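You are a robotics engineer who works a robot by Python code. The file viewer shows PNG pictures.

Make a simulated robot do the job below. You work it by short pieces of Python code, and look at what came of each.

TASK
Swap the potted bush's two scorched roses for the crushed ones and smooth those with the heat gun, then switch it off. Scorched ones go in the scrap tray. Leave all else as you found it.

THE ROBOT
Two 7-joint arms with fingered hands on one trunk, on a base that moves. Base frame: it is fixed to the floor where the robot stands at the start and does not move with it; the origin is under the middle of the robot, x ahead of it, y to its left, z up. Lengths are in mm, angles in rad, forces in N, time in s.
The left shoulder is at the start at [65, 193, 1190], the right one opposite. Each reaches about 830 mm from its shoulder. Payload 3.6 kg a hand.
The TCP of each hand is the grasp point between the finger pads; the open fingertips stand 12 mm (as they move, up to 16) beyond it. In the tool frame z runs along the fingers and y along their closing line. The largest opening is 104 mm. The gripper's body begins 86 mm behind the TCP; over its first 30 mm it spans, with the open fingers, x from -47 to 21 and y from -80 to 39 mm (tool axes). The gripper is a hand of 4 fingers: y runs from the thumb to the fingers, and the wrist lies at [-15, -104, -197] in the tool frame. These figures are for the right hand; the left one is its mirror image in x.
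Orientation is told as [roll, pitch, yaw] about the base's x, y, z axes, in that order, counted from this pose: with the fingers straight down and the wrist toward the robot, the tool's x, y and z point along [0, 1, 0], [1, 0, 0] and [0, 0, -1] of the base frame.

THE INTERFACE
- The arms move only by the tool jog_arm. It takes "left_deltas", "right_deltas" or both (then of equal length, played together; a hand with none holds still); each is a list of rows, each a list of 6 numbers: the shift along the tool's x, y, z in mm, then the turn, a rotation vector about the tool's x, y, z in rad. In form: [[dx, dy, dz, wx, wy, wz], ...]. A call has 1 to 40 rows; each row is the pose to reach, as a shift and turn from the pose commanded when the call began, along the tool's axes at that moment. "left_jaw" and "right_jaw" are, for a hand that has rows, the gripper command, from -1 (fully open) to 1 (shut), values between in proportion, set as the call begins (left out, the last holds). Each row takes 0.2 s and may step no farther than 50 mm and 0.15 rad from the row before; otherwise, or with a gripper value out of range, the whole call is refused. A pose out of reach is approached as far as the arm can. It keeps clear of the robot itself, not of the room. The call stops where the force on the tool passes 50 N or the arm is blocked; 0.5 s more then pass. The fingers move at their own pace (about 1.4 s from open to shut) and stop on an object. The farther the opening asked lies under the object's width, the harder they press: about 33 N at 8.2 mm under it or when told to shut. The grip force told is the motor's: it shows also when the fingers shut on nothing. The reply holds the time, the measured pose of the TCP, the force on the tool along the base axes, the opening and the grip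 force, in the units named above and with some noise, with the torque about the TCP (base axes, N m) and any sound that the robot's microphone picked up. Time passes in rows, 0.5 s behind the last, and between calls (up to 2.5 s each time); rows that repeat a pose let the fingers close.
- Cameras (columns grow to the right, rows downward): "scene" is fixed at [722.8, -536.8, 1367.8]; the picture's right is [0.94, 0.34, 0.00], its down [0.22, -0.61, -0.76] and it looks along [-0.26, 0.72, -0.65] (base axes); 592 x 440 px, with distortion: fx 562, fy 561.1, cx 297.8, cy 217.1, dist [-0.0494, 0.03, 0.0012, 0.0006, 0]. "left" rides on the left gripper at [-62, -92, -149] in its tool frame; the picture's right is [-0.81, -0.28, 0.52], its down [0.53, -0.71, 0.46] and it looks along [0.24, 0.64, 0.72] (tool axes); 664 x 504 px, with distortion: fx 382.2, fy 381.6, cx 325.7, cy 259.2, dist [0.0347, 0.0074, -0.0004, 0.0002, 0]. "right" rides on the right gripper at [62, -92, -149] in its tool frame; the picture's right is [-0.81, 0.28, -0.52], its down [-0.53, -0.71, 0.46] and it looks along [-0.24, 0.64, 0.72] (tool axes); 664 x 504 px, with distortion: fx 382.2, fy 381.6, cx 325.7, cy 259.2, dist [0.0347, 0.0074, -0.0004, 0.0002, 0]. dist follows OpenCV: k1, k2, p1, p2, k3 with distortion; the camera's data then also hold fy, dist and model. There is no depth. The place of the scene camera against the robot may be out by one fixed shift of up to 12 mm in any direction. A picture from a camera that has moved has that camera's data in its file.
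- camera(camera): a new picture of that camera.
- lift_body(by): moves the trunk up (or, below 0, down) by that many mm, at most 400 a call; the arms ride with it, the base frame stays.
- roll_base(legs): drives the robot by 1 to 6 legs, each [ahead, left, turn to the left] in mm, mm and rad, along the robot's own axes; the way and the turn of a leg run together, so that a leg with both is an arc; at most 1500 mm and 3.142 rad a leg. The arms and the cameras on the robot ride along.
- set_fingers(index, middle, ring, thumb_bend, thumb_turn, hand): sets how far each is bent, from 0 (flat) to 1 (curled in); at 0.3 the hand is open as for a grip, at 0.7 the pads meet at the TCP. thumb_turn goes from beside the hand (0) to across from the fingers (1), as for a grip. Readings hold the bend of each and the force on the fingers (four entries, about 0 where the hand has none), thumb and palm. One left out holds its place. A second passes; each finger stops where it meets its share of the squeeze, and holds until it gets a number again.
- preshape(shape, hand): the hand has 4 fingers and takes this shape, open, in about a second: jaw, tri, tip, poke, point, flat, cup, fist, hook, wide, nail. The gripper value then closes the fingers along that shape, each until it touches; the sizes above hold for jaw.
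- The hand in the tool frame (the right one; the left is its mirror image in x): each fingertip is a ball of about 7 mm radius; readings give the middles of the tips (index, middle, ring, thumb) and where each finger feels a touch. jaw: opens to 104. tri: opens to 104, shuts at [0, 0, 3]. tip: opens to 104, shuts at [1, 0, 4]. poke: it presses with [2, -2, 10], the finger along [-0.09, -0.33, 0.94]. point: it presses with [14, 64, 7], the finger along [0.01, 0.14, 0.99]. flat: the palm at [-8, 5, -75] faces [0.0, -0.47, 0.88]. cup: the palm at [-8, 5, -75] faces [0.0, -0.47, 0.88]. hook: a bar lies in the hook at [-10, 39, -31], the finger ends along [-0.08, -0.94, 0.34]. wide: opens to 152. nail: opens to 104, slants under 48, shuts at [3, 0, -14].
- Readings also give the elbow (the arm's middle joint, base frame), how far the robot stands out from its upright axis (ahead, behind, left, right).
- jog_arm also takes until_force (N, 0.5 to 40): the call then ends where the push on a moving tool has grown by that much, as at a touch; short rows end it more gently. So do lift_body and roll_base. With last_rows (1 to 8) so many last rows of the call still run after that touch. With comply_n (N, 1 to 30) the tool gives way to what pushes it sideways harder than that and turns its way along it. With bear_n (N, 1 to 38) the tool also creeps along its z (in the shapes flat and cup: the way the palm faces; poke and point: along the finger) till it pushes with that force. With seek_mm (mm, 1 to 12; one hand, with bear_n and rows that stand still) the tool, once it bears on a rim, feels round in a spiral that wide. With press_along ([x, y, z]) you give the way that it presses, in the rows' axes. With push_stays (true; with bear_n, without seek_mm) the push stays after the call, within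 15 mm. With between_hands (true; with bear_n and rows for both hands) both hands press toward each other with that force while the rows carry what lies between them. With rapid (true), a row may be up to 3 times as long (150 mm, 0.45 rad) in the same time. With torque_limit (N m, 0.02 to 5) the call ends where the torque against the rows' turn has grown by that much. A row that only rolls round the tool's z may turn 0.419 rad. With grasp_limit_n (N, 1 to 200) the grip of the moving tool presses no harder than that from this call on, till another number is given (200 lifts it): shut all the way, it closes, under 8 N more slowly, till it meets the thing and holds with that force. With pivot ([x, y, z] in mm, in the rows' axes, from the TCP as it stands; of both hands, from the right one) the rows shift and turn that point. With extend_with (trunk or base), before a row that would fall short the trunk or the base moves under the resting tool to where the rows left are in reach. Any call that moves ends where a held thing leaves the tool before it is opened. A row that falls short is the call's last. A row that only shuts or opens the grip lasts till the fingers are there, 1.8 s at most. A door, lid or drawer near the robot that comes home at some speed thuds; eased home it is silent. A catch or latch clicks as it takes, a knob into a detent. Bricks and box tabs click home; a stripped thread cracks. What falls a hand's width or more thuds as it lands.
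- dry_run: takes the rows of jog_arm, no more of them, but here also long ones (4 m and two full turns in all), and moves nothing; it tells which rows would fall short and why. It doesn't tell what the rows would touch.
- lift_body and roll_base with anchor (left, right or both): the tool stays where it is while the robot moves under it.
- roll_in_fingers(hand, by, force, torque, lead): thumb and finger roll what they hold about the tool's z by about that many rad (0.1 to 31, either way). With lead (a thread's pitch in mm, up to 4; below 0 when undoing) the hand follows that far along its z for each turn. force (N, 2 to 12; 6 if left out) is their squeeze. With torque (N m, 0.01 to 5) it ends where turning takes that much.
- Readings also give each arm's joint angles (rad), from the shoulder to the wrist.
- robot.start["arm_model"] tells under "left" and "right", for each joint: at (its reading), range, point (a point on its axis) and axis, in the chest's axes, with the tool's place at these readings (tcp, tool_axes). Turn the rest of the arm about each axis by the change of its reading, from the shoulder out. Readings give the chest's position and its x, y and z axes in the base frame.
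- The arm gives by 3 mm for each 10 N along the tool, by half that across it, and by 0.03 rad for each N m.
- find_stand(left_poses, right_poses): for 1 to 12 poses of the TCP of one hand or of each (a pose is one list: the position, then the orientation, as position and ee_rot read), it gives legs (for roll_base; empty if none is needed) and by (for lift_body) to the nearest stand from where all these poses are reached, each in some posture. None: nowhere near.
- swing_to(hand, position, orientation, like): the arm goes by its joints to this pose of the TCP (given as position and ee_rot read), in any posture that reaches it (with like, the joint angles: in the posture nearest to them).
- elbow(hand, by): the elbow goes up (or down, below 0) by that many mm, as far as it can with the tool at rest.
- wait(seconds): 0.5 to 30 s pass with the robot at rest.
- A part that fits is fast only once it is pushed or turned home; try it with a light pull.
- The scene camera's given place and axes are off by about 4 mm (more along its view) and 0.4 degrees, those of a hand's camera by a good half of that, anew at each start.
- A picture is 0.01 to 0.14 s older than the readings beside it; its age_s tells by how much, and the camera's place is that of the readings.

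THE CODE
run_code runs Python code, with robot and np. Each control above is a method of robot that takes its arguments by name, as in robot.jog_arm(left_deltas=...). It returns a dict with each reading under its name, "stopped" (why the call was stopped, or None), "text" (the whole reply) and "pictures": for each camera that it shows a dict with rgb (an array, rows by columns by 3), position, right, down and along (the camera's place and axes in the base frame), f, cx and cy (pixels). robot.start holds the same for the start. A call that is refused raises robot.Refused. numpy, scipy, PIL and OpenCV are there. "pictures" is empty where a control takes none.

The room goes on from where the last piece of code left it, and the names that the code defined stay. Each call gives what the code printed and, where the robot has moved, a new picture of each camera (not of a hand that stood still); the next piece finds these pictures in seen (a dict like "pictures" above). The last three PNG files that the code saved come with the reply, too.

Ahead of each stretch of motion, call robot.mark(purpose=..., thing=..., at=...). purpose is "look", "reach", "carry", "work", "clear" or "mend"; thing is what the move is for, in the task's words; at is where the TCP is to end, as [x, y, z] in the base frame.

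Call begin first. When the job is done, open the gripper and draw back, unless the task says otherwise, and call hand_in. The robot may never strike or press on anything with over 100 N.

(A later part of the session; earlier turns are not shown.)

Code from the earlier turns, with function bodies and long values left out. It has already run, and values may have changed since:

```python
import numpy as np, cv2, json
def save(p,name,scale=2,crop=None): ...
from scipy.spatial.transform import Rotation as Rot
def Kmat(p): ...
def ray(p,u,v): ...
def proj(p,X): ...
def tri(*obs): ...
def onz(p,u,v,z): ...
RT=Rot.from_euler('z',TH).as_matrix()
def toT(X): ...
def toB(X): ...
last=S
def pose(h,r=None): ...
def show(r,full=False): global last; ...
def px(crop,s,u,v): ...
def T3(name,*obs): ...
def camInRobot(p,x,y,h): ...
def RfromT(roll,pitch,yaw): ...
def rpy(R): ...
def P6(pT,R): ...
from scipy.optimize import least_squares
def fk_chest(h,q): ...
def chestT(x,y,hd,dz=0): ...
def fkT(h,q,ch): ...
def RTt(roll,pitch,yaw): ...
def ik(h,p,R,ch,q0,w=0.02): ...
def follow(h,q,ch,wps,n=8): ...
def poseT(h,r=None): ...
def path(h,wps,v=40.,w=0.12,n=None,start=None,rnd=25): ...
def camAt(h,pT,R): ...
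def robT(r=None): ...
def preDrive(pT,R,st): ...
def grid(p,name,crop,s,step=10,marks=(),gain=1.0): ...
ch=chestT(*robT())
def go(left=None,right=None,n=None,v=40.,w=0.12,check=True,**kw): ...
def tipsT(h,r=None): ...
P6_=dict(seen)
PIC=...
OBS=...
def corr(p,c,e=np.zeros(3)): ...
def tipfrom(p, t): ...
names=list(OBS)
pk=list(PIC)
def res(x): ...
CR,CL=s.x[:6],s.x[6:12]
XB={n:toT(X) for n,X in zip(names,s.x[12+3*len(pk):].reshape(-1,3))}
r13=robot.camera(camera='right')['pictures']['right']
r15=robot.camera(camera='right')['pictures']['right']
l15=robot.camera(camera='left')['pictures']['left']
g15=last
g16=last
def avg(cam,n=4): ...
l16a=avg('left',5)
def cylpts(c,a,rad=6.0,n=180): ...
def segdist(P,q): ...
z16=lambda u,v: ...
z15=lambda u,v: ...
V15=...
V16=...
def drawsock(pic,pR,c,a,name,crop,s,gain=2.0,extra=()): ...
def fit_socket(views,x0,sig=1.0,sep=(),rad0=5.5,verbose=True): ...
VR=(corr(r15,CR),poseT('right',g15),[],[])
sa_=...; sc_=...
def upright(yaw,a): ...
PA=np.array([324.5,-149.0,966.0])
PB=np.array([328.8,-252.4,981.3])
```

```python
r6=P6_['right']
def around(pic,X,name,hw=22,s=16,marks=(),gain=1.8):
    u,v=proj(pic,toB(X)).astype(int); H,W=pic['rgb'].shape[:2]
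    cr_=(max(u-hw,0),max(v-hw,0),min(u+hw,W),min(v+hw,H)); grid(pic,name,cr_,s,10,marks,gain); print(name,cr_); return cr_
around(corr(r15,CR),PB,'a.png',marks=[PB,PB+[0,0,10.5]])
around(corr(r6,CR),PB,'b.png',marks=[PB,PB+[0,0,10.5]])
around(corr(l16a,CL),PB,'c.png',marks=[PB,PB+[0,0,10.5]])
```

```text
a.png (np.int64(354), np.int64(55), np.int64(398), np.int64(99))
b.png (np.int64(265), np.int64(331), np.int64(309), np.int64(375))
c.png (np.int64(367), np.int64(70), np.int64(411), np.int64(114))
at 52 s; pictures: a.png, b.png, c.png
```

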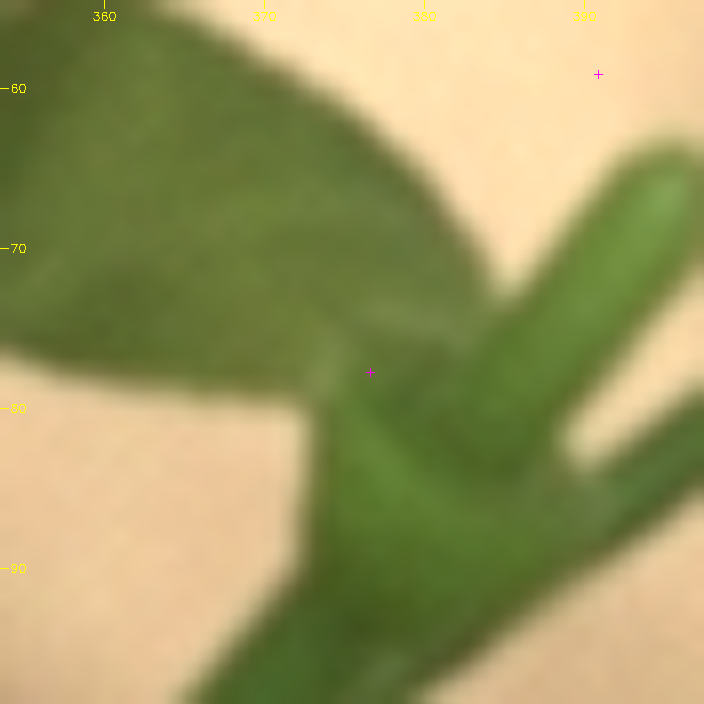

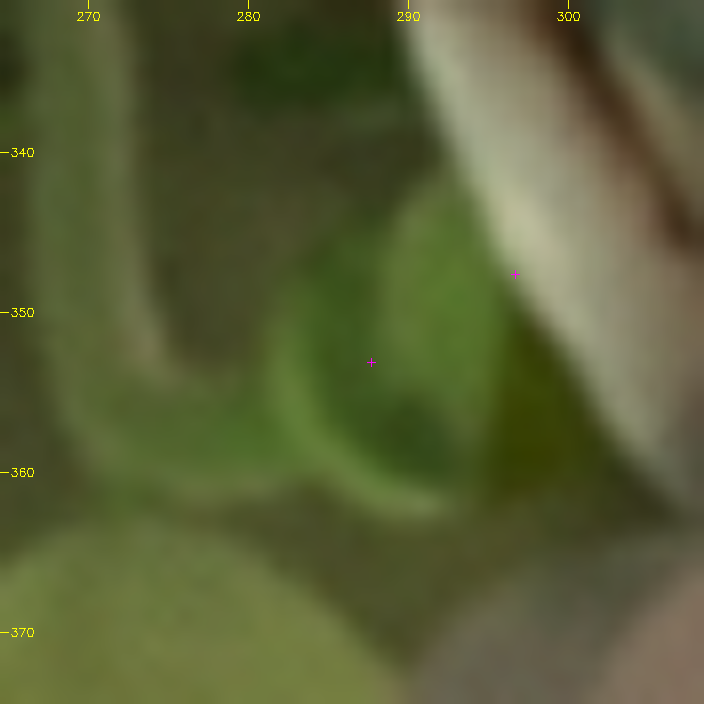

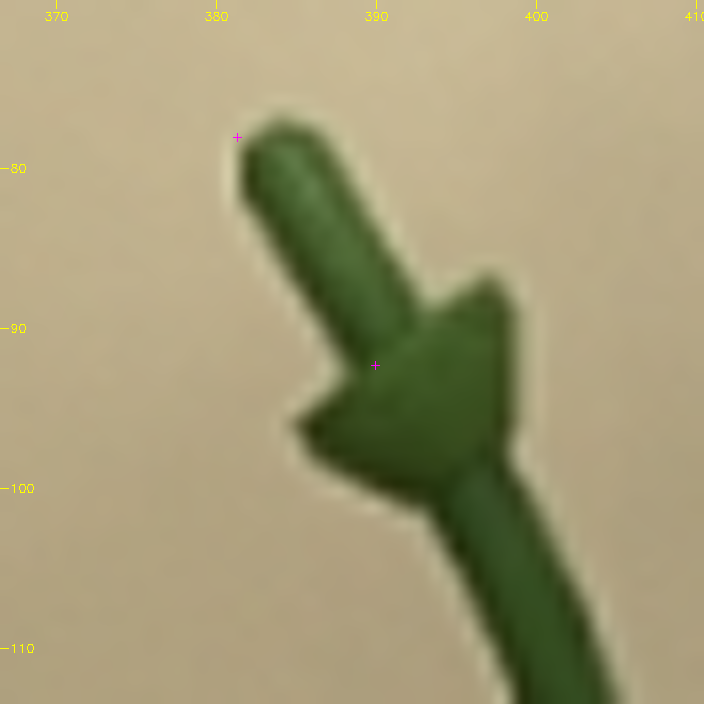

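```python
PIC.update(r6=('r',r6),r15=('r',r15),l16=('l',l16a),r13=('r',r13))
OBS['Bct']=[('r15',(383.5,81.3)),('r6',(290.6,353.3)),('l16',(391.4,91.2)),('l4',px((360,55),14,432,526))]
OBS['Btip']=[('r15',(395.2,66.3)),('l16',(384.4,80.0)),('l4',px((360,55),14,333,360))]
OBS['Bcb'].append(('r15',(375.5,92.0)))
OBS['c1sp'].append(('r13',px((240,230),5,108,558)))
OBS['leafA'].append(('r15',(201,19.5))); OBS['leafB'].append(('r15',(371,204)))
OBS['bl3'].append(('r15',(544,113)))
def BA():
    global names,pk,CR,CL,XB,EP
    names=list(OBS); pk=list(PIC)
    X0=np.array([tri(*[(PIC[k][1],*uv) for k,uv in OBS[n]])[0] for n in names])
    s=least_squares(res,np.r_[np.zeros(12+3*len(pk)),X0.ravel()],loss='soft_l1',x_scale='jac')
    CR,CL=s.x[:6],s.x[6:12]; print(CR.round(4),CL.round(4),np.abs(res(s.x)).max(),np.sqrt(np.mean(res(s.x)**2)))
    EP=dict(zip(pk,s.x[12:12+3*len(pk)].reshape(-1,3)))
    XB={n:toT(X) for n,X in zip(names,s.x[12+3*len(pk):].reshape(-1,3))}
    for n in names:
        print(n,XB[n].round(1),[(k,(proj(corr(PIC[k][1],CR if k[0]=='r' else CL,EP[k]),toB(XB[n]))-uv).round(1).tolist()) for k,uv in OBS[n]])
BA()
print({k:v.round(4).tolist() for k,v in EP.items()})
```

```text
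[-1.81  -1.151 -1.088 -0.006  0.001 -0.004] [-0.368 -0.428  0.974  0.001 -0.001 -0.002] 2.723347788686806 0.7096838767002195
c1 [ 363.7 -366.   787.5] [('r11', [-0.3, -0.5]), ('r7', [0.3, 0.1]), ('l3', [0.1, 0.1])]
c2 [ 444.9 -382.1  786.5] [('r11', [-0.3, -0.2]), ('r7', [0.2, 0.1]), ('r3', [0.1, -0.0])]
peg1b [ 381.2 -386.2  790.1] [('r11', [0.3, -0.7]), ('r7', [0.1, 0.0]), ('l3', [0.3, 0.5])]
c1sp [ 335.4 -360.1  809.5] [('r11', [-0.0, 0.6]), ('r3', [-0.4, 0.2]), ('l3', [-0.2, -0.6]), ('r12', [-0.4, 0.4]), ('r13', [0.2, -0.7])]
c2sp [ 425.4 -361.2  809.9] [('r11', [-1.5, -0.2]), ('r3', [0.0, -0.0]), ('l4', [0.1, 0.0]), ('r12', [0.7, 0.2])]
c1sp2 [ 376.1 -391.5  826.6] [('r11', [0.4, -0.1]), ('r3', [0.0, 0.0]), ('l3', [-0.7, 0.2]), ('r12', [-0.2, 0.6])]
FL [ 337.2 -339.7  794.1] [('r11', [-0.0, 0.5]), ('l3', [0.5, -0.7]), ('r3', [-0.5, 0.2]), ('l4', [-0.2, 0.1]), ('r12', [0.0, -0.9])]
Bcb [ 331.4 -252.8  974.8] [('r3', [1.4, -1.0]), ('l3', [0.5, 0.1]), ('l4', [0.8, 0.1]), ('r15', [-0.5, -0.5])]
Act [ 325.9 -148.6  965.4] [('r10', [0.3, 0.7]), ('l4', [-1.4, 0.7])]
Acb [ 323.8 -150.5  960.8] [('r3', [-0.6, -0.8]), ('l4', [0.9, -0.2])]
bl2 [ 434.5 -200.8 1029. ] [('r3', [-0.4, -0.7]), ('l3', [0.3, 0.3]), ('l4', [0.3, -0.5])]
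bl3 [ 426.4 -280.2 1004.1] [('r3', [0.8, 0.4]), ('l3', [-0.0, -0.2]), ('l4', [-0.3, 0.2]), ('r15', [-0.2, -0.0])]
leafA [ 287.2 -154.5  922.7] [('r3', [0.7, 1.1]), ('r4', [-1.0, 0.3]), ('r8', [-0.6, 0.0]), ('r10', [0.0, -2.0]), ('r15', [2.0, -0.1])]
leafB [ 343.8 -290.6  931.8] [('r3', [0.3, 0.6]), ('r4', [0.6, 0.0]), ('l3', [-1.9, -0.7]), ('l4', [0.4, 0.4]), ('r15', [-0.6, -0.0])]
Bct [ 331.  -253.   981.3] [('r15', [-0.5, -0.1]), ('r6', [0.5, 0.6]), ('l16', [-0.2, 0.3]), ('l4', [-0.1, -0.2])]
Btip [ 331.4 -253.   989.9] [('r15', [-0.0, 0.1]), ('l16', [-0.2, -0.1]), ('l4', [0.0, 0.0])]
{'r3': [-0.0002, 0.0023, 0.0003], 'r4': [-0.0015, -0.0005, -0.0009], 'r7': [-0.0013, 0.003, 0.0006], 'r8': [-0.0002, -0.0019, 0.0004], 'r10': [0.0007, 0.0011, 0.0003], 'r11': [0.0013, -0.0025, -0.0015], 'r12': [-0.0019, -0.0003, 0.0003], 'l3': [0.0021, 0.0, -0.0011], 'l4': [-0.0007, 0.0008, 0.001], 'r6': [-0.0014, 0.0013, -0.0004], 'r15': [0.0019, -0.0054, -0.0003], 'l16': [-0.0006, -0.0011, -0.0003], 'r13': [0.0017, 0.0006, 0.0001]}
at 52 s; pictures: none, as the robot has not moved
```

```python
V15=(corr(l15,CL),)+V15[1:]; V16=(corr(l16a,CL),)+V16[1:]; VR=(corr(r15,CR),)+VR[1:]
SEP1=[[z15(115,343),z15(483,448)],[z16(78,422),z16(682,90)],[px((255,320),12,310,135),px((255,320),12,338,612)]]
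sc_,sa_=fit_socket([V15,V16,VR],[-2,3,35,0,0.27],sep=SEP1,rad0=5.4)
PB=np.array([331.2,-253.0,981.3]); PA=np.array([325.3,-149.3,965.5])
RI=upright(0.85,sa_); pt=PB+[0,0,16]-RI@sc_
robot.mark(purpose='carry',thing='crushed rose to the right bare stem',at=list(toB(pt-[0,0,16])))
r=go(right=[(pt+[-8,25,14],RI),(pt+[0,0,9],RI),(pt,RI)],v=22); print(r['right_fingertips'],r['right_finger forces'])
l17=avg('left',4); r17=avg('right',3); g17=last
p,R=poseT('right'); print('mouth',p+R@sc_,'axis',R@sa_)
drawsock(corr(l17,CL),(p,R),sc_,sa_,'a.png',(345,35,415,105),14,extra=[PB,PB+[0,0,10.5]])
drawsock(corr(r17,CR),(p,R),sc_,sa_,'b.png',(255,320,325,390),12,extra=[PB,PB+[0,0,10.5]])
```

```text
c [-0.7  1.4 34.9] slope [0.015 0.25 ] rad,ph,rs,hs [ 5.29  0.08 16.29 15.14] sd [1.11 1.03 0.77 0.03 0.03] rms 0.5 shifts [ 0.   0.2 -0.5  0.  -0.3  0.4  0.   0.1  0.1]
t 54.1 stopped None
left T [ 198.  -178.4  906.2] rot [-0.001 -0.62   0.147] F_T [0.1 0.3 0.5] open 103.7 grip 0.0 elb [-271. -149.  909.]
right T [ 334.6 -245.3 1031.5] rot [-0.018  0.246  0.851] F_T [-0.4 -0.7  0.7] open 27.7 grip 7.7 elb [ 169. -545. 1225.]
[[9.2, 14.7, 3.3], [-10.8, 18.6, 3.6], [-24.8, -4.5, -64.6], [-0.3, -27.2, 3.0]] [0.9, 6.1, 0.0, 0.0, 6.8, 0.0]
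mouth [ 330.875 -251.466  997.339] axis [ 0.001 -0.003 -1.   ]
at 54 s; pictures: scene, right, a.png, b.png
```

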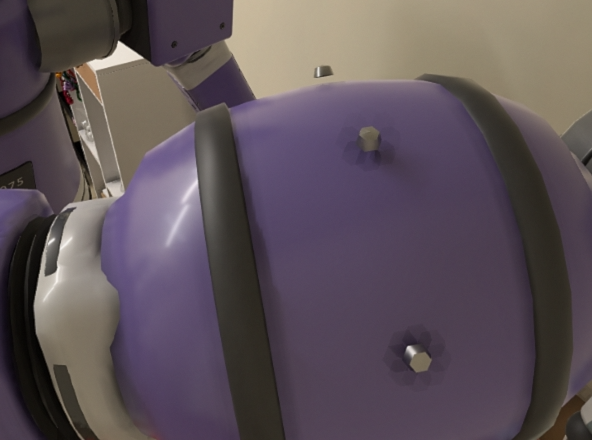

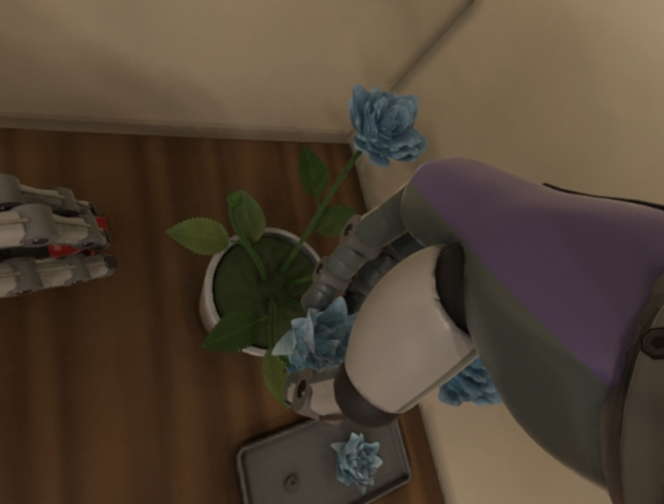

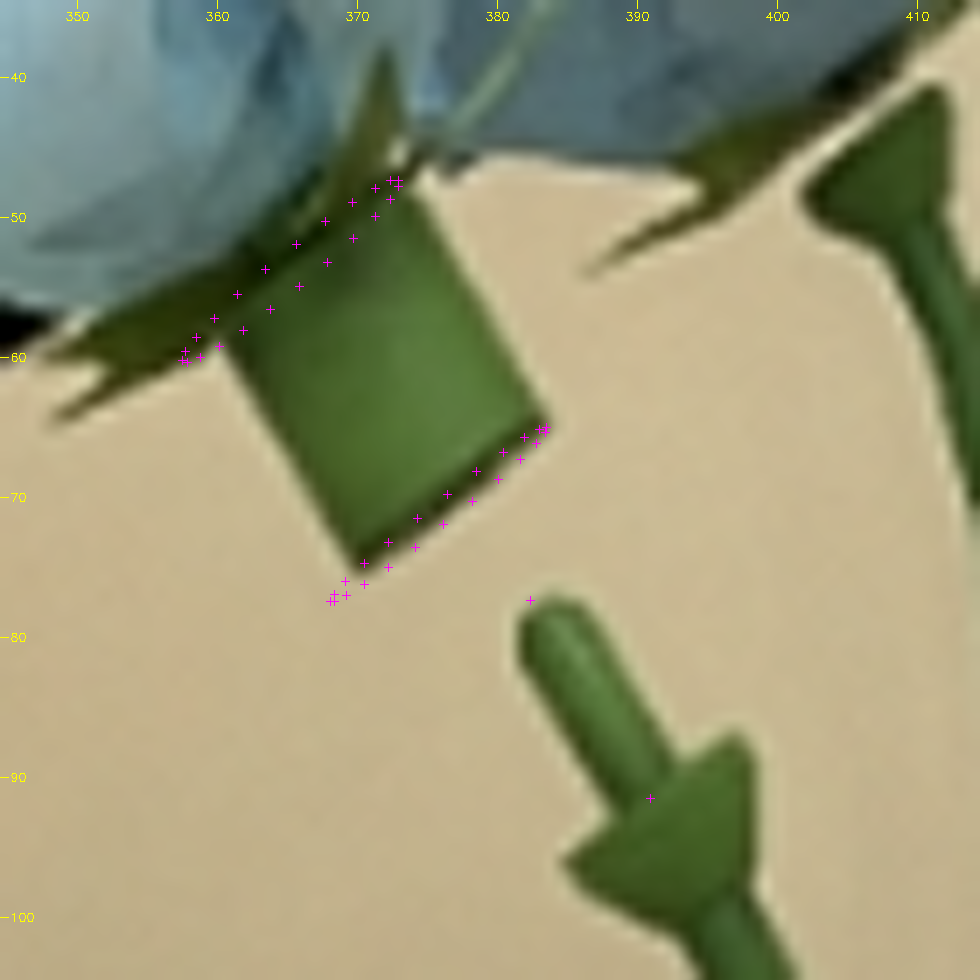

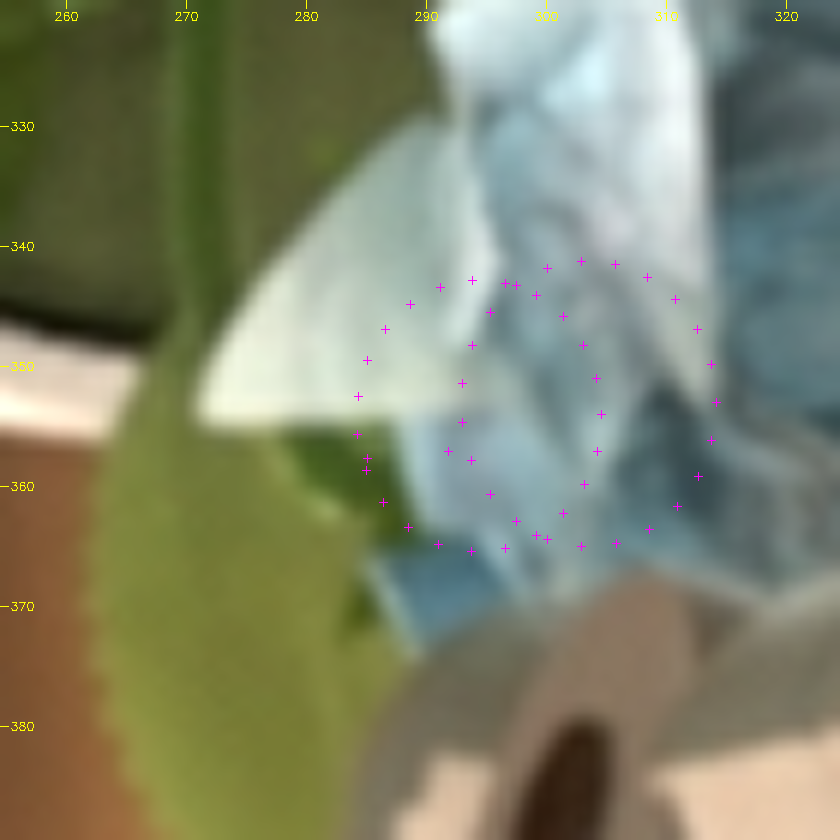

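```python
z17=lambda u,v:px((345,35),14,u,v)
V17=(corr(l17,CL),poseT('right',g17),[z17(230,355),z17(295,465),z17(350,560),z17(428,212),z17(485,310),z17(540,405)],[z17(362,574),z17(460,503),z17(548,425)])
sc2,sa2=fit_socket([V15,V16,VR,V17],[-2,3,35,0,0.27],sep=SEP1+[[z17(50,425),z17(385,45)]],rad0=5.4)
p,R=poseT('right'); print('mouth',p+R@sc2,R@sa2)
def relT(h,steps):
    p,R=poseT(h); return [[float(a) for a in R.T@np.array(s,float)]+[0,0,0] for s in steps]
robot.mark(purpose='work',thing='crushed rose: push it onto the right stem',at=list(toB(p-[0,0,16])))
r=robot.jog_arm(right_deltas=relT('right',[[0.3,-1.2,-z] for z in(1.5,3,4.5,6,7.5,9,10.5)]),until_force=3); show(r); print(r['right_fingertips'],r['right_finger forces'])
l18=avg('left',3); p,R=poseT('right'); print('mouth',p+R@sc_,'axis',R@sa_)
drawsock(corr(l18,CL),(p,R),sc_,sa_,'a.png',(345,35,415,105),14,extra=[PB,PB+[0,0,10.5]])
```

```text
c [-0.9  1.3 34.9] slope [0.017 0.254] rad,ph,rs,hs [ 5.28  0.08 16.32 15.1 ] sd [0.96 0.89 0.59 0.02 0.02] rms 0.45 shifts [ 0.1  0.5 -0.5 -0.1 -0.1  0.4  0.1  0.3  0.1  0.1 -0.8  0.1]
mouth [ 330.923 -251.725  997.383] [ 0.002  0.002 -1.   ]
t 55.8 stopped None
left T [ 197.9 -178.6  906.4] rot [-0.001 -0.62   0.147] F_T [ 0.2 -0.3  0.2] open 103.7 grip 0.0 elb [-271. -149.  909.]
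right T [ 335.2 -246.2 1020.9] rot [-0.018  0.246  0.851] F_T [-1.   0.1  1.1] open 28.4 grip 7.6 elb [ 173. -547. 1221.]
[[9.2, 14.7, 3.3], [-8.4, 18.2, 2.6], [-24.8, -4.5, -64.6], [-1.8, -27.9, 2.6]] [0.5, 6.5, 0.0, 0.0, 6.6, 0.0]
mouth [ 331.538 -252.343  986.739] axis [ 0.001 -0.003 -1.   ]
at 56 s; pictures: scene, right, a.png
```

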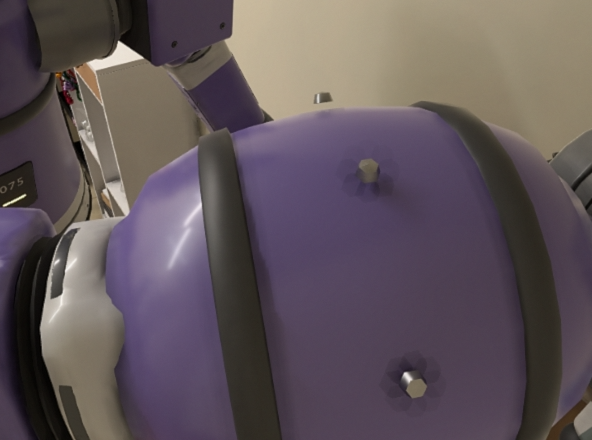

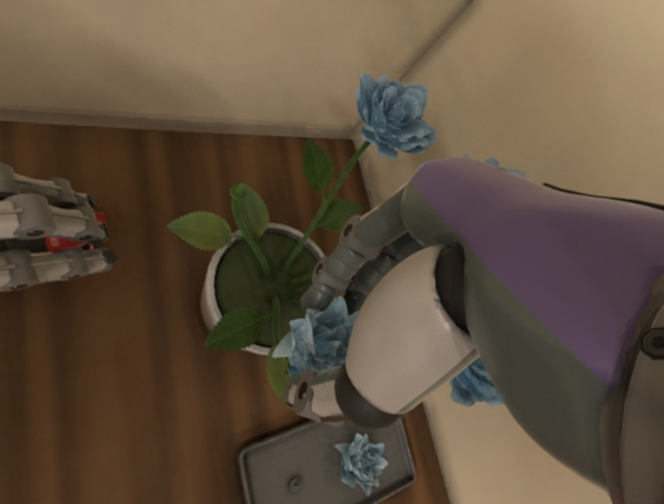

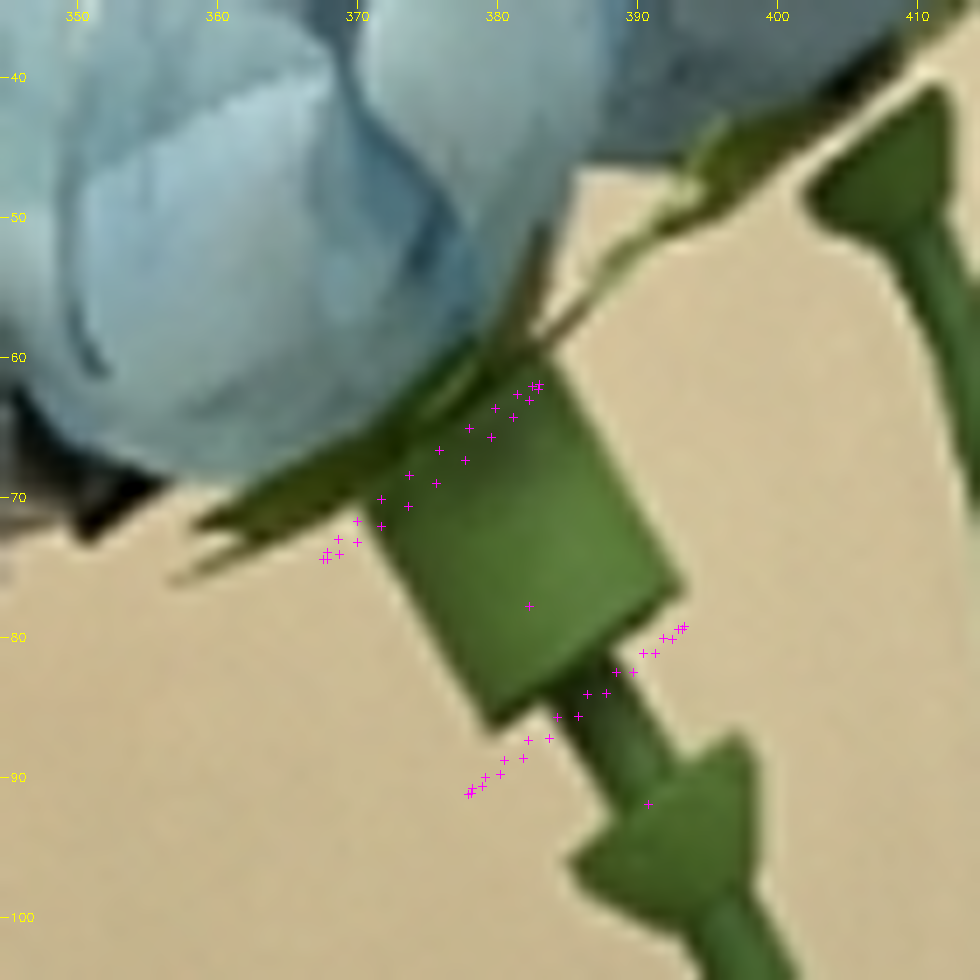

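```python
r=robot.jog_arm(right_deltas=relT('right',[[0,0,-z] for z in(1.5,3,4.5,6,7.5,9,10)]),until_force=5); show(r); print(r['right_fingertips'],r['right_finger forces'])
w=robot.wait(seconds=0.5); print((np.array(w['right_force'])@RT).round(2))
l19=avg('left',3); p,R=poseT('right'); print('mouth',p+R@sc_,'axis',R@sa_)
drawsock(corr(l19,CL),(p,R),sc_,sa_,'a.png',(345,45,415,115),14,extra=[PB,PB+[0,0,10.5]])
grid(l19,'b.png',(280,0,540,370),3,20,gain=1.7)
```

```text
t 57.8 stopped stopped in row 7 (right hand): the force on the tool changed by as much as was asked; the commanded pose now lies on the row's line, as far along as the tool got
left T [ 197.9 -178.6  906.3] rot [-0.001 -0.62   0.147] F_T [0.6 0.1 0.5] open 103.7 grip 0.2 elb [-271. -149.  909.]
right T [ 336.3 -246.4 1014.8] rot [-0.018  0.246  0.851] F_T [0.7 1.1 0.6] open 27.9 grip 11.6 elb [ 174. -545. 1218.]
  >> heard: snap
[[8.0, 13.9, 2.7], [-8.4, 18.2, 2.6], [-24.8, -4.5, -64.6], [0.1, -26.9, 3.0]] [1.4, 8.4, 0.0, 0.1, 9.2, 0.1]
[0.32 0.24 1.6 ]
mouth [ 332.579 -252.56   980.639] axis [ 0.001 -0.003 -1.   ]
at 58 s; pictures: scene, right, a.png, b.png
```

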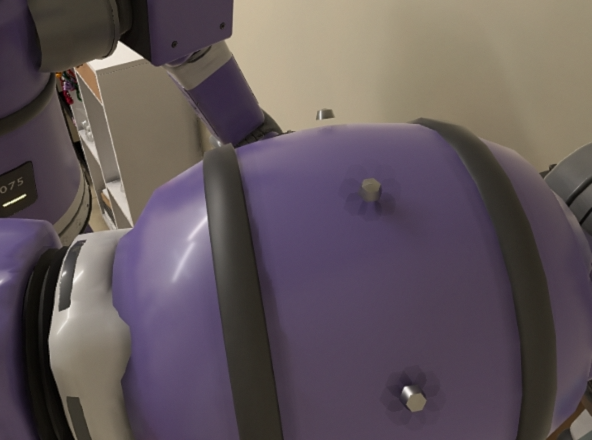

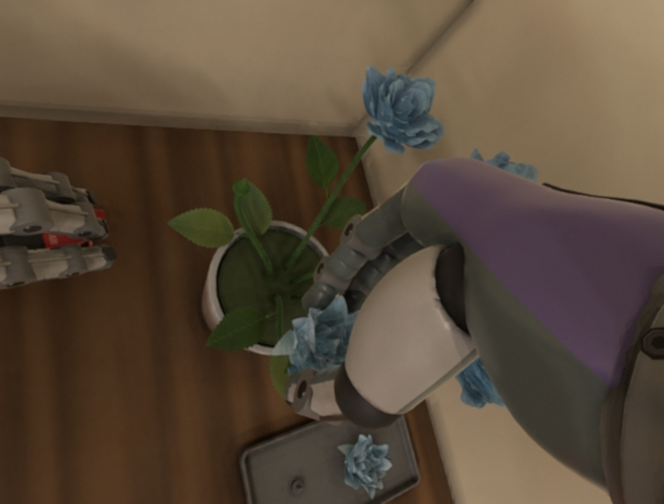

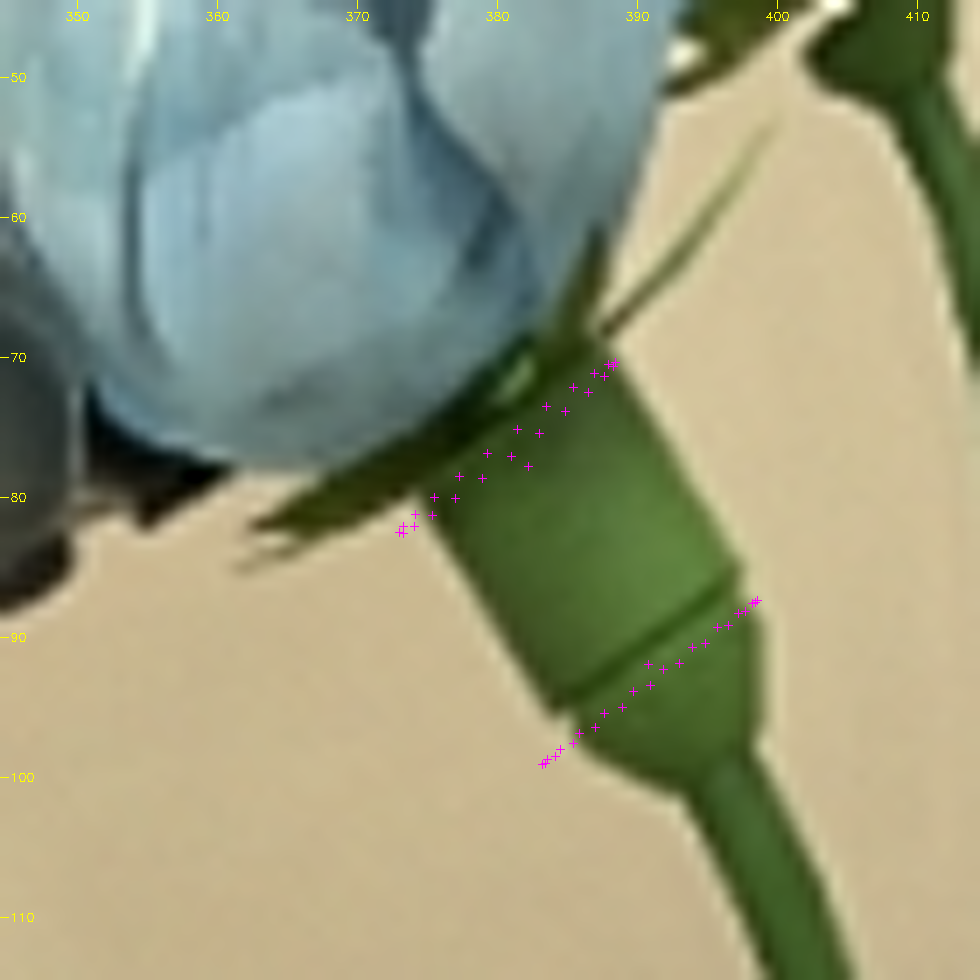

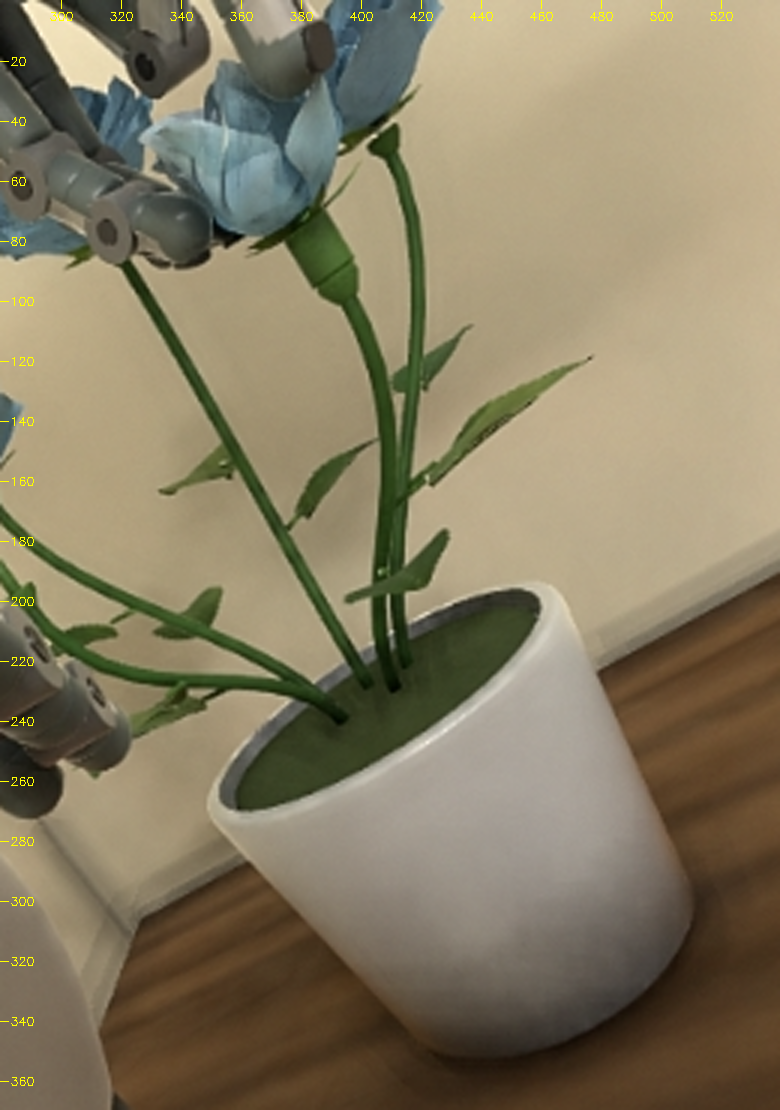

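```python
p,R=poseT('right')
robot.mark(purpose='clear',thing='crushed rose on the right stem',at=list(toB(p+[-5,-5,50])))
r=robot.jog_arm(right_deltas=[[0]*6],right_jaw=-0.22); show(r); print(r['right_fingertips'])
c2=np.array([445.0,-382.0,786.8]); RC2=RTt(0,0,0.5)
robot.mark(purpose='reach',thing='crushed rose (far one)',at=list(toB(c2+[0,0,33])))
r=go(right=[(p+[0,0,42],R),([310,-330,1062],RTt(0,0.05,0.75)),([335,-410,985],RTt(0,0,0.6)),([415,-400,880],RC2)],v=40,right_jaw=-0.42); print(r['right_fingertips'])
r20=avg('right',3); l20=avg('left',3)
mk2=[c2+[0,0,z] for z in(0,12.5,28,45)]+[XB['c2sp']]
grid(corr(r20,CR),'a.png',(220,230,400,410),5,20,mk2+tipsT('right'),gain=1.3)
grid(corr(l20,CL),'b.png',(320,0,440,120),8,20,gain=1.8)
```

```text
t 59.7 stopped None
left T [ 198.  -178.6  906.4] rot [-0.001 -0.62   0.147] F_T [ 0.2 -0.4  0.2] open 103.7 grip 0.1 elb [-271. -149.  909.]
right T [ 336.3 -246.5 1014.3] rot [-0.018  0.246  0.851] F_T [-0.3  0.4  0.1] open 63.2 grip 0.0 elb [ 172. -549. 1220.]
[[6.6, 38.0, 3.9], [-8.7, 39.5, 3.8], [-25.4, -7.5, -56.6], [-0.4, -40.9, 2.6]]
t 62.6 stopped None
left T [ 198.  -178.6  906.6] rot [ 0.    -0.623  0.146] F_T [0.3 0.7 0.2] open 103.7 grip 0.0 elb [-269. -149.  910.]
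right T [ 413.8 -400.6  878.8] rot [-0.001  0.002  0.5  ] F_T [ 0.8  0.6 -1. ] open 72.0 grip 0.0 elb [ 188. -707. 1150.]
[[9.0, 44.6, 4.7], [-9.4, 43.8, 3.7], [-24.2, -7.3, -54.7], [0.3, -44.4, 2.8]]
at 63 s; pictures: scene, right, a.png, b.png
```

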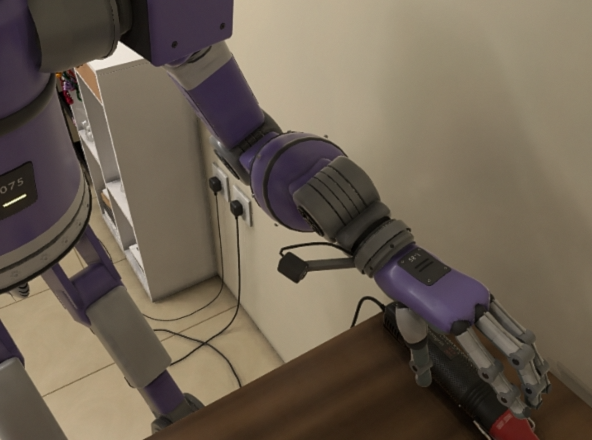

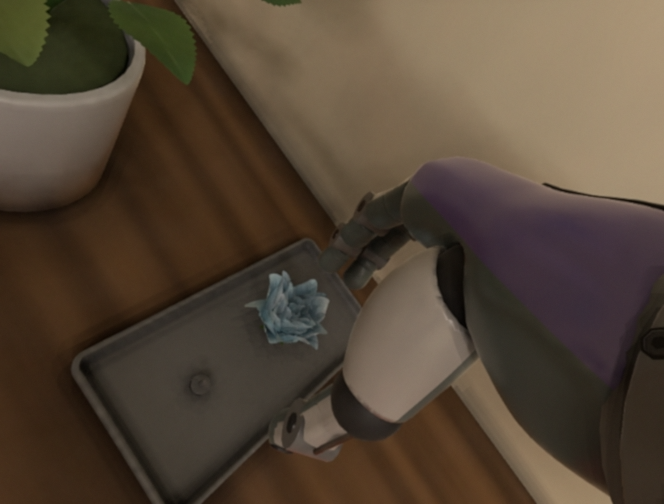

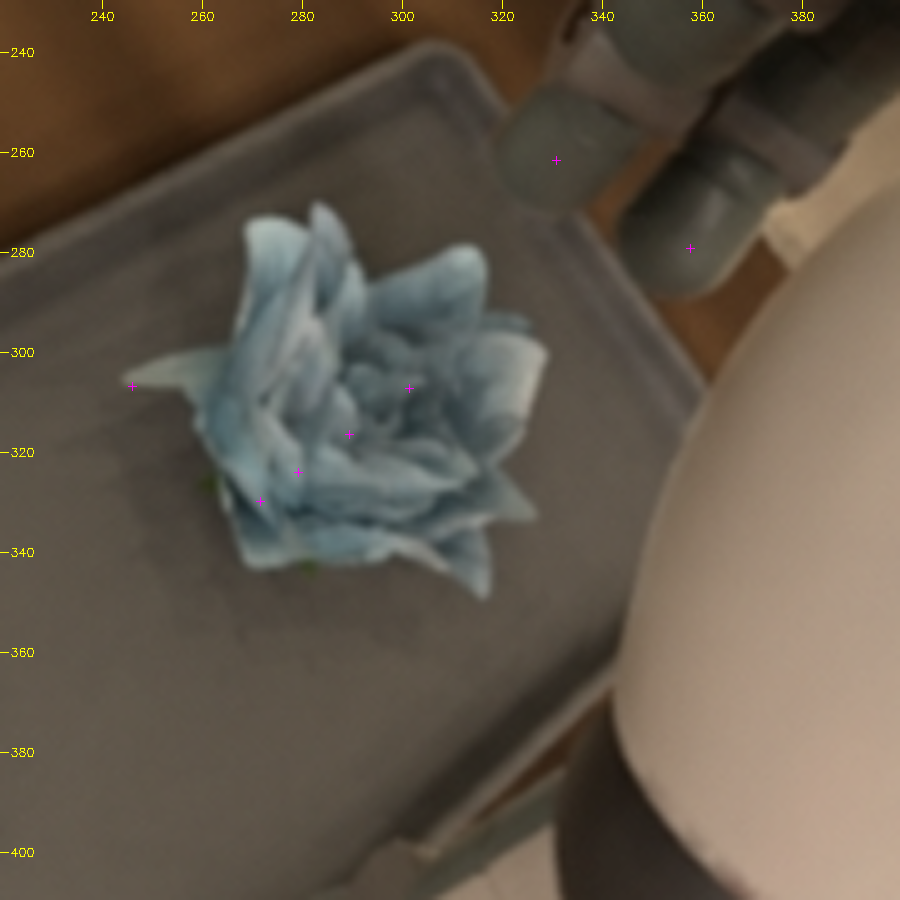

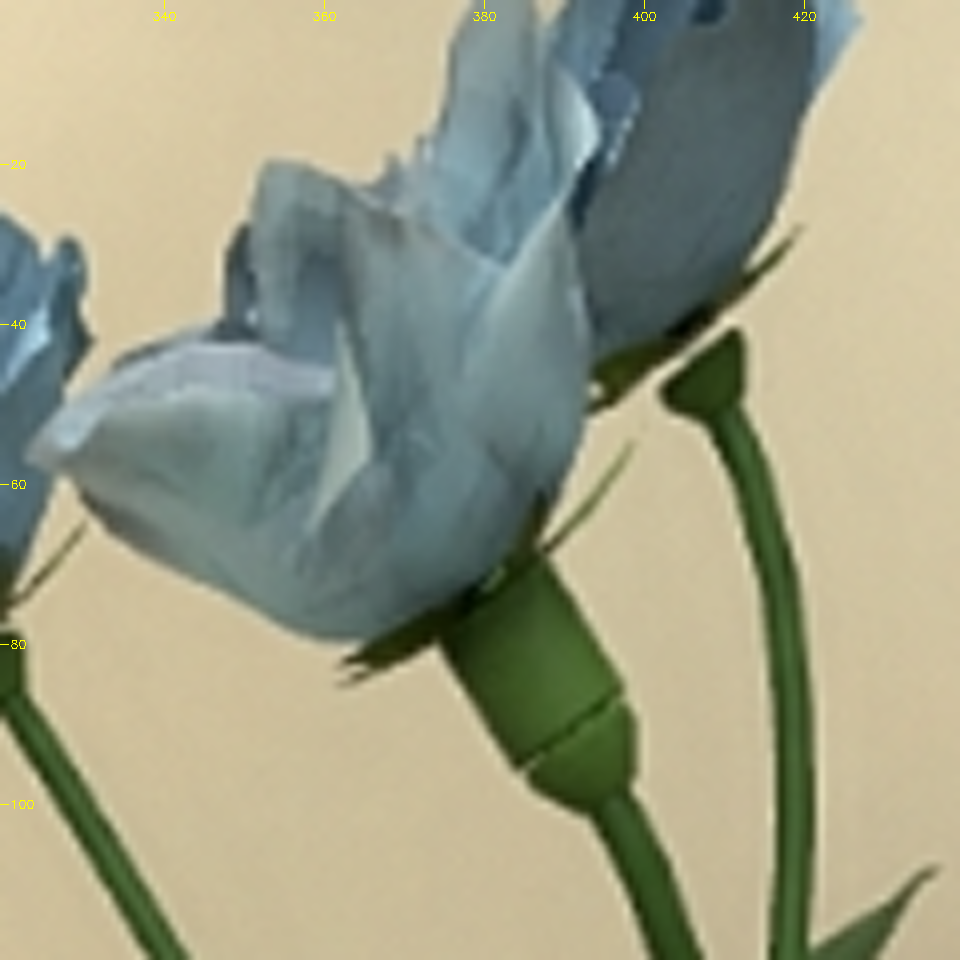

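```python
PIC['r20']=('r',r20); OBS['c2sp'].append(('r20',px((220,230),5,121,379)))
OBS['peg1b'].append(('r20',(200.5,384.0)))
import io,contextlib
with contextlib.redirect_stdout(io.StringIO()): BA()
print(XB['c2'],XB['c2sp'],XB['Bct'],XB['Act'],XB['Acb'],CR)
c2=XB['c2'].copy()
tg2=c2+[0,0,32]+RC2@[0,3.3,0]
r=go(right=[(tg2+[-2,-1,32],RC2),(tg2,RC2)],v=20)
p,R=poseT('right'); print(R.T@(c2-p))
r21=avg('right',3)
mk2=[c2+[0,0,z] for z in(0,12.5,28,45)]+[XB['c2sp']]
grid(corr(r21,CR),'a.png',(240,230,420,440),5,20,mk2+tipsT('right'),gain=1.3)
```

```text
[ 445.802 -381.939  786.108] [ 425.165 -360.642  809.696] [ 331.287 -252.9    981.175] [ 326.072 -148.528  965.336] [ 323.795 -150.453  960.865] [-1.617 -0.909 -0.757 -0.005  0.    -0.005]
t 64.1 stopped None
left T [ 198.  -178.6  906.4] rot [-0.002 -0.618  0.146] F_T [-0.1  0.5 -0.3] open 103.7 grip 0.1 elb [-269. -149.  910.]
right T [ 450.6 -381.3  818.9] rot [-0.001  0.     0.5  ] F_T [-0.3  0.5  0.1] open 72.0 grip 0.2 elb [ 185. -648. 1112.]
[ 1.812 -4.537 32.79 ]
at 64 s; pictures: scene, right, a.png
```

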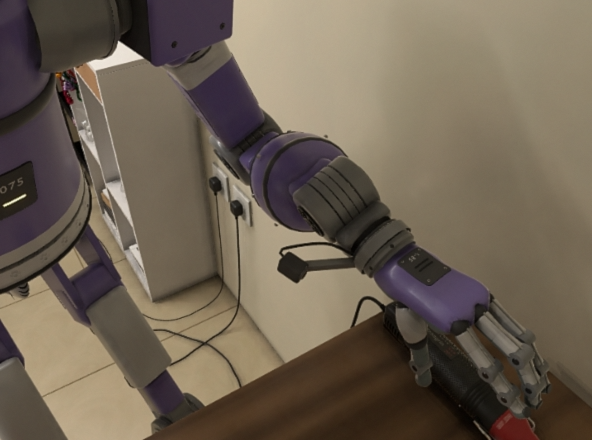

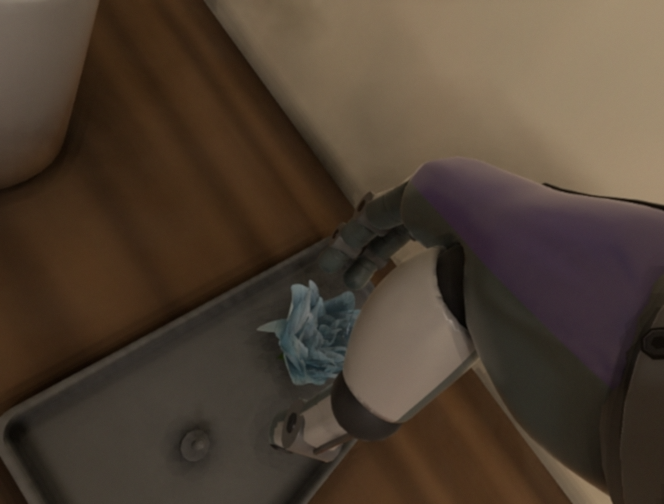

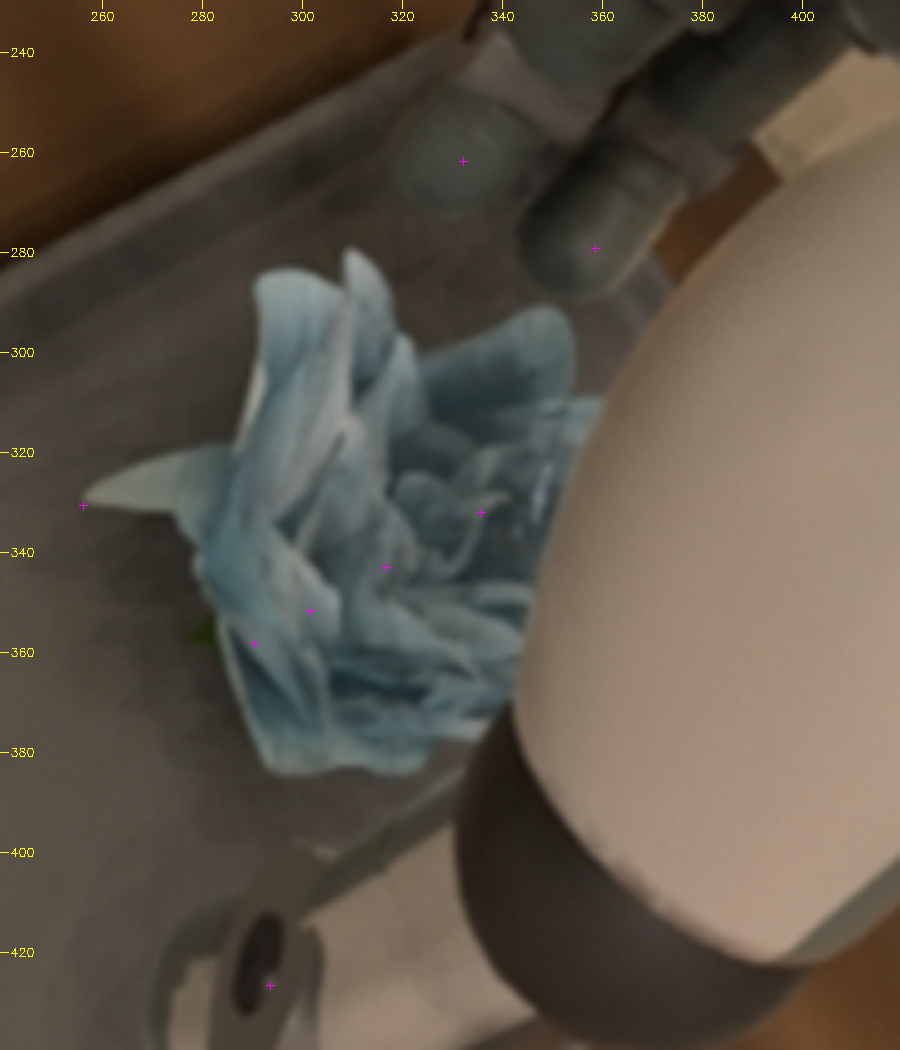

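```python
r=robot.jog_arm(right_deltas=[[1.3,-0.3,0.8,0,0,0]]*2,right_jaw=1,grasp_limit_n=6); show(r); print(r['right_fingertips'],r['right_finger forces'])
r22=avg('right',3); l22=avg('left',3)
grid(corr(r22,CR),'a.png',(240,230,420,440),5,20,mk2+tipsT('right'),gain=1.3)
grid(corr(l22,CL),'b.png',(560,110,664,230),8,20,mk2+tipsT('right'),gain=1.8)
grid(corr(l20,CL),'c.png',(560,110,664,230),8,20,mk2,gain=1.8)
```

```text
t 65.0 stopped None
left T [ 198.  -178.6  906.4] rot [-0.002 -0.618  0.146] F_T [ 0.  -0.2  0.3] open 103.7 grip 0.1 elb [-269. -149.  910.]
right T [ 449.5 -379.3  818.7] rot [-0.001  0.     0.5  ] F_T [-0.2  0.1  0.1] open 54.5 grip 0.1 elb [ 182. -647. 1114.]
[[7.8, 30.7, 4.2], [-8.9, 34.2, 4.0], [-24.2, -7.3, -54.7], [0.0, -35.8, 2.8]] [0.1, 0.0, 0.0, 0.1, 0.0, 0.1]
at 65 s; pictures: scene, right, a.png, b.png, c.png
```

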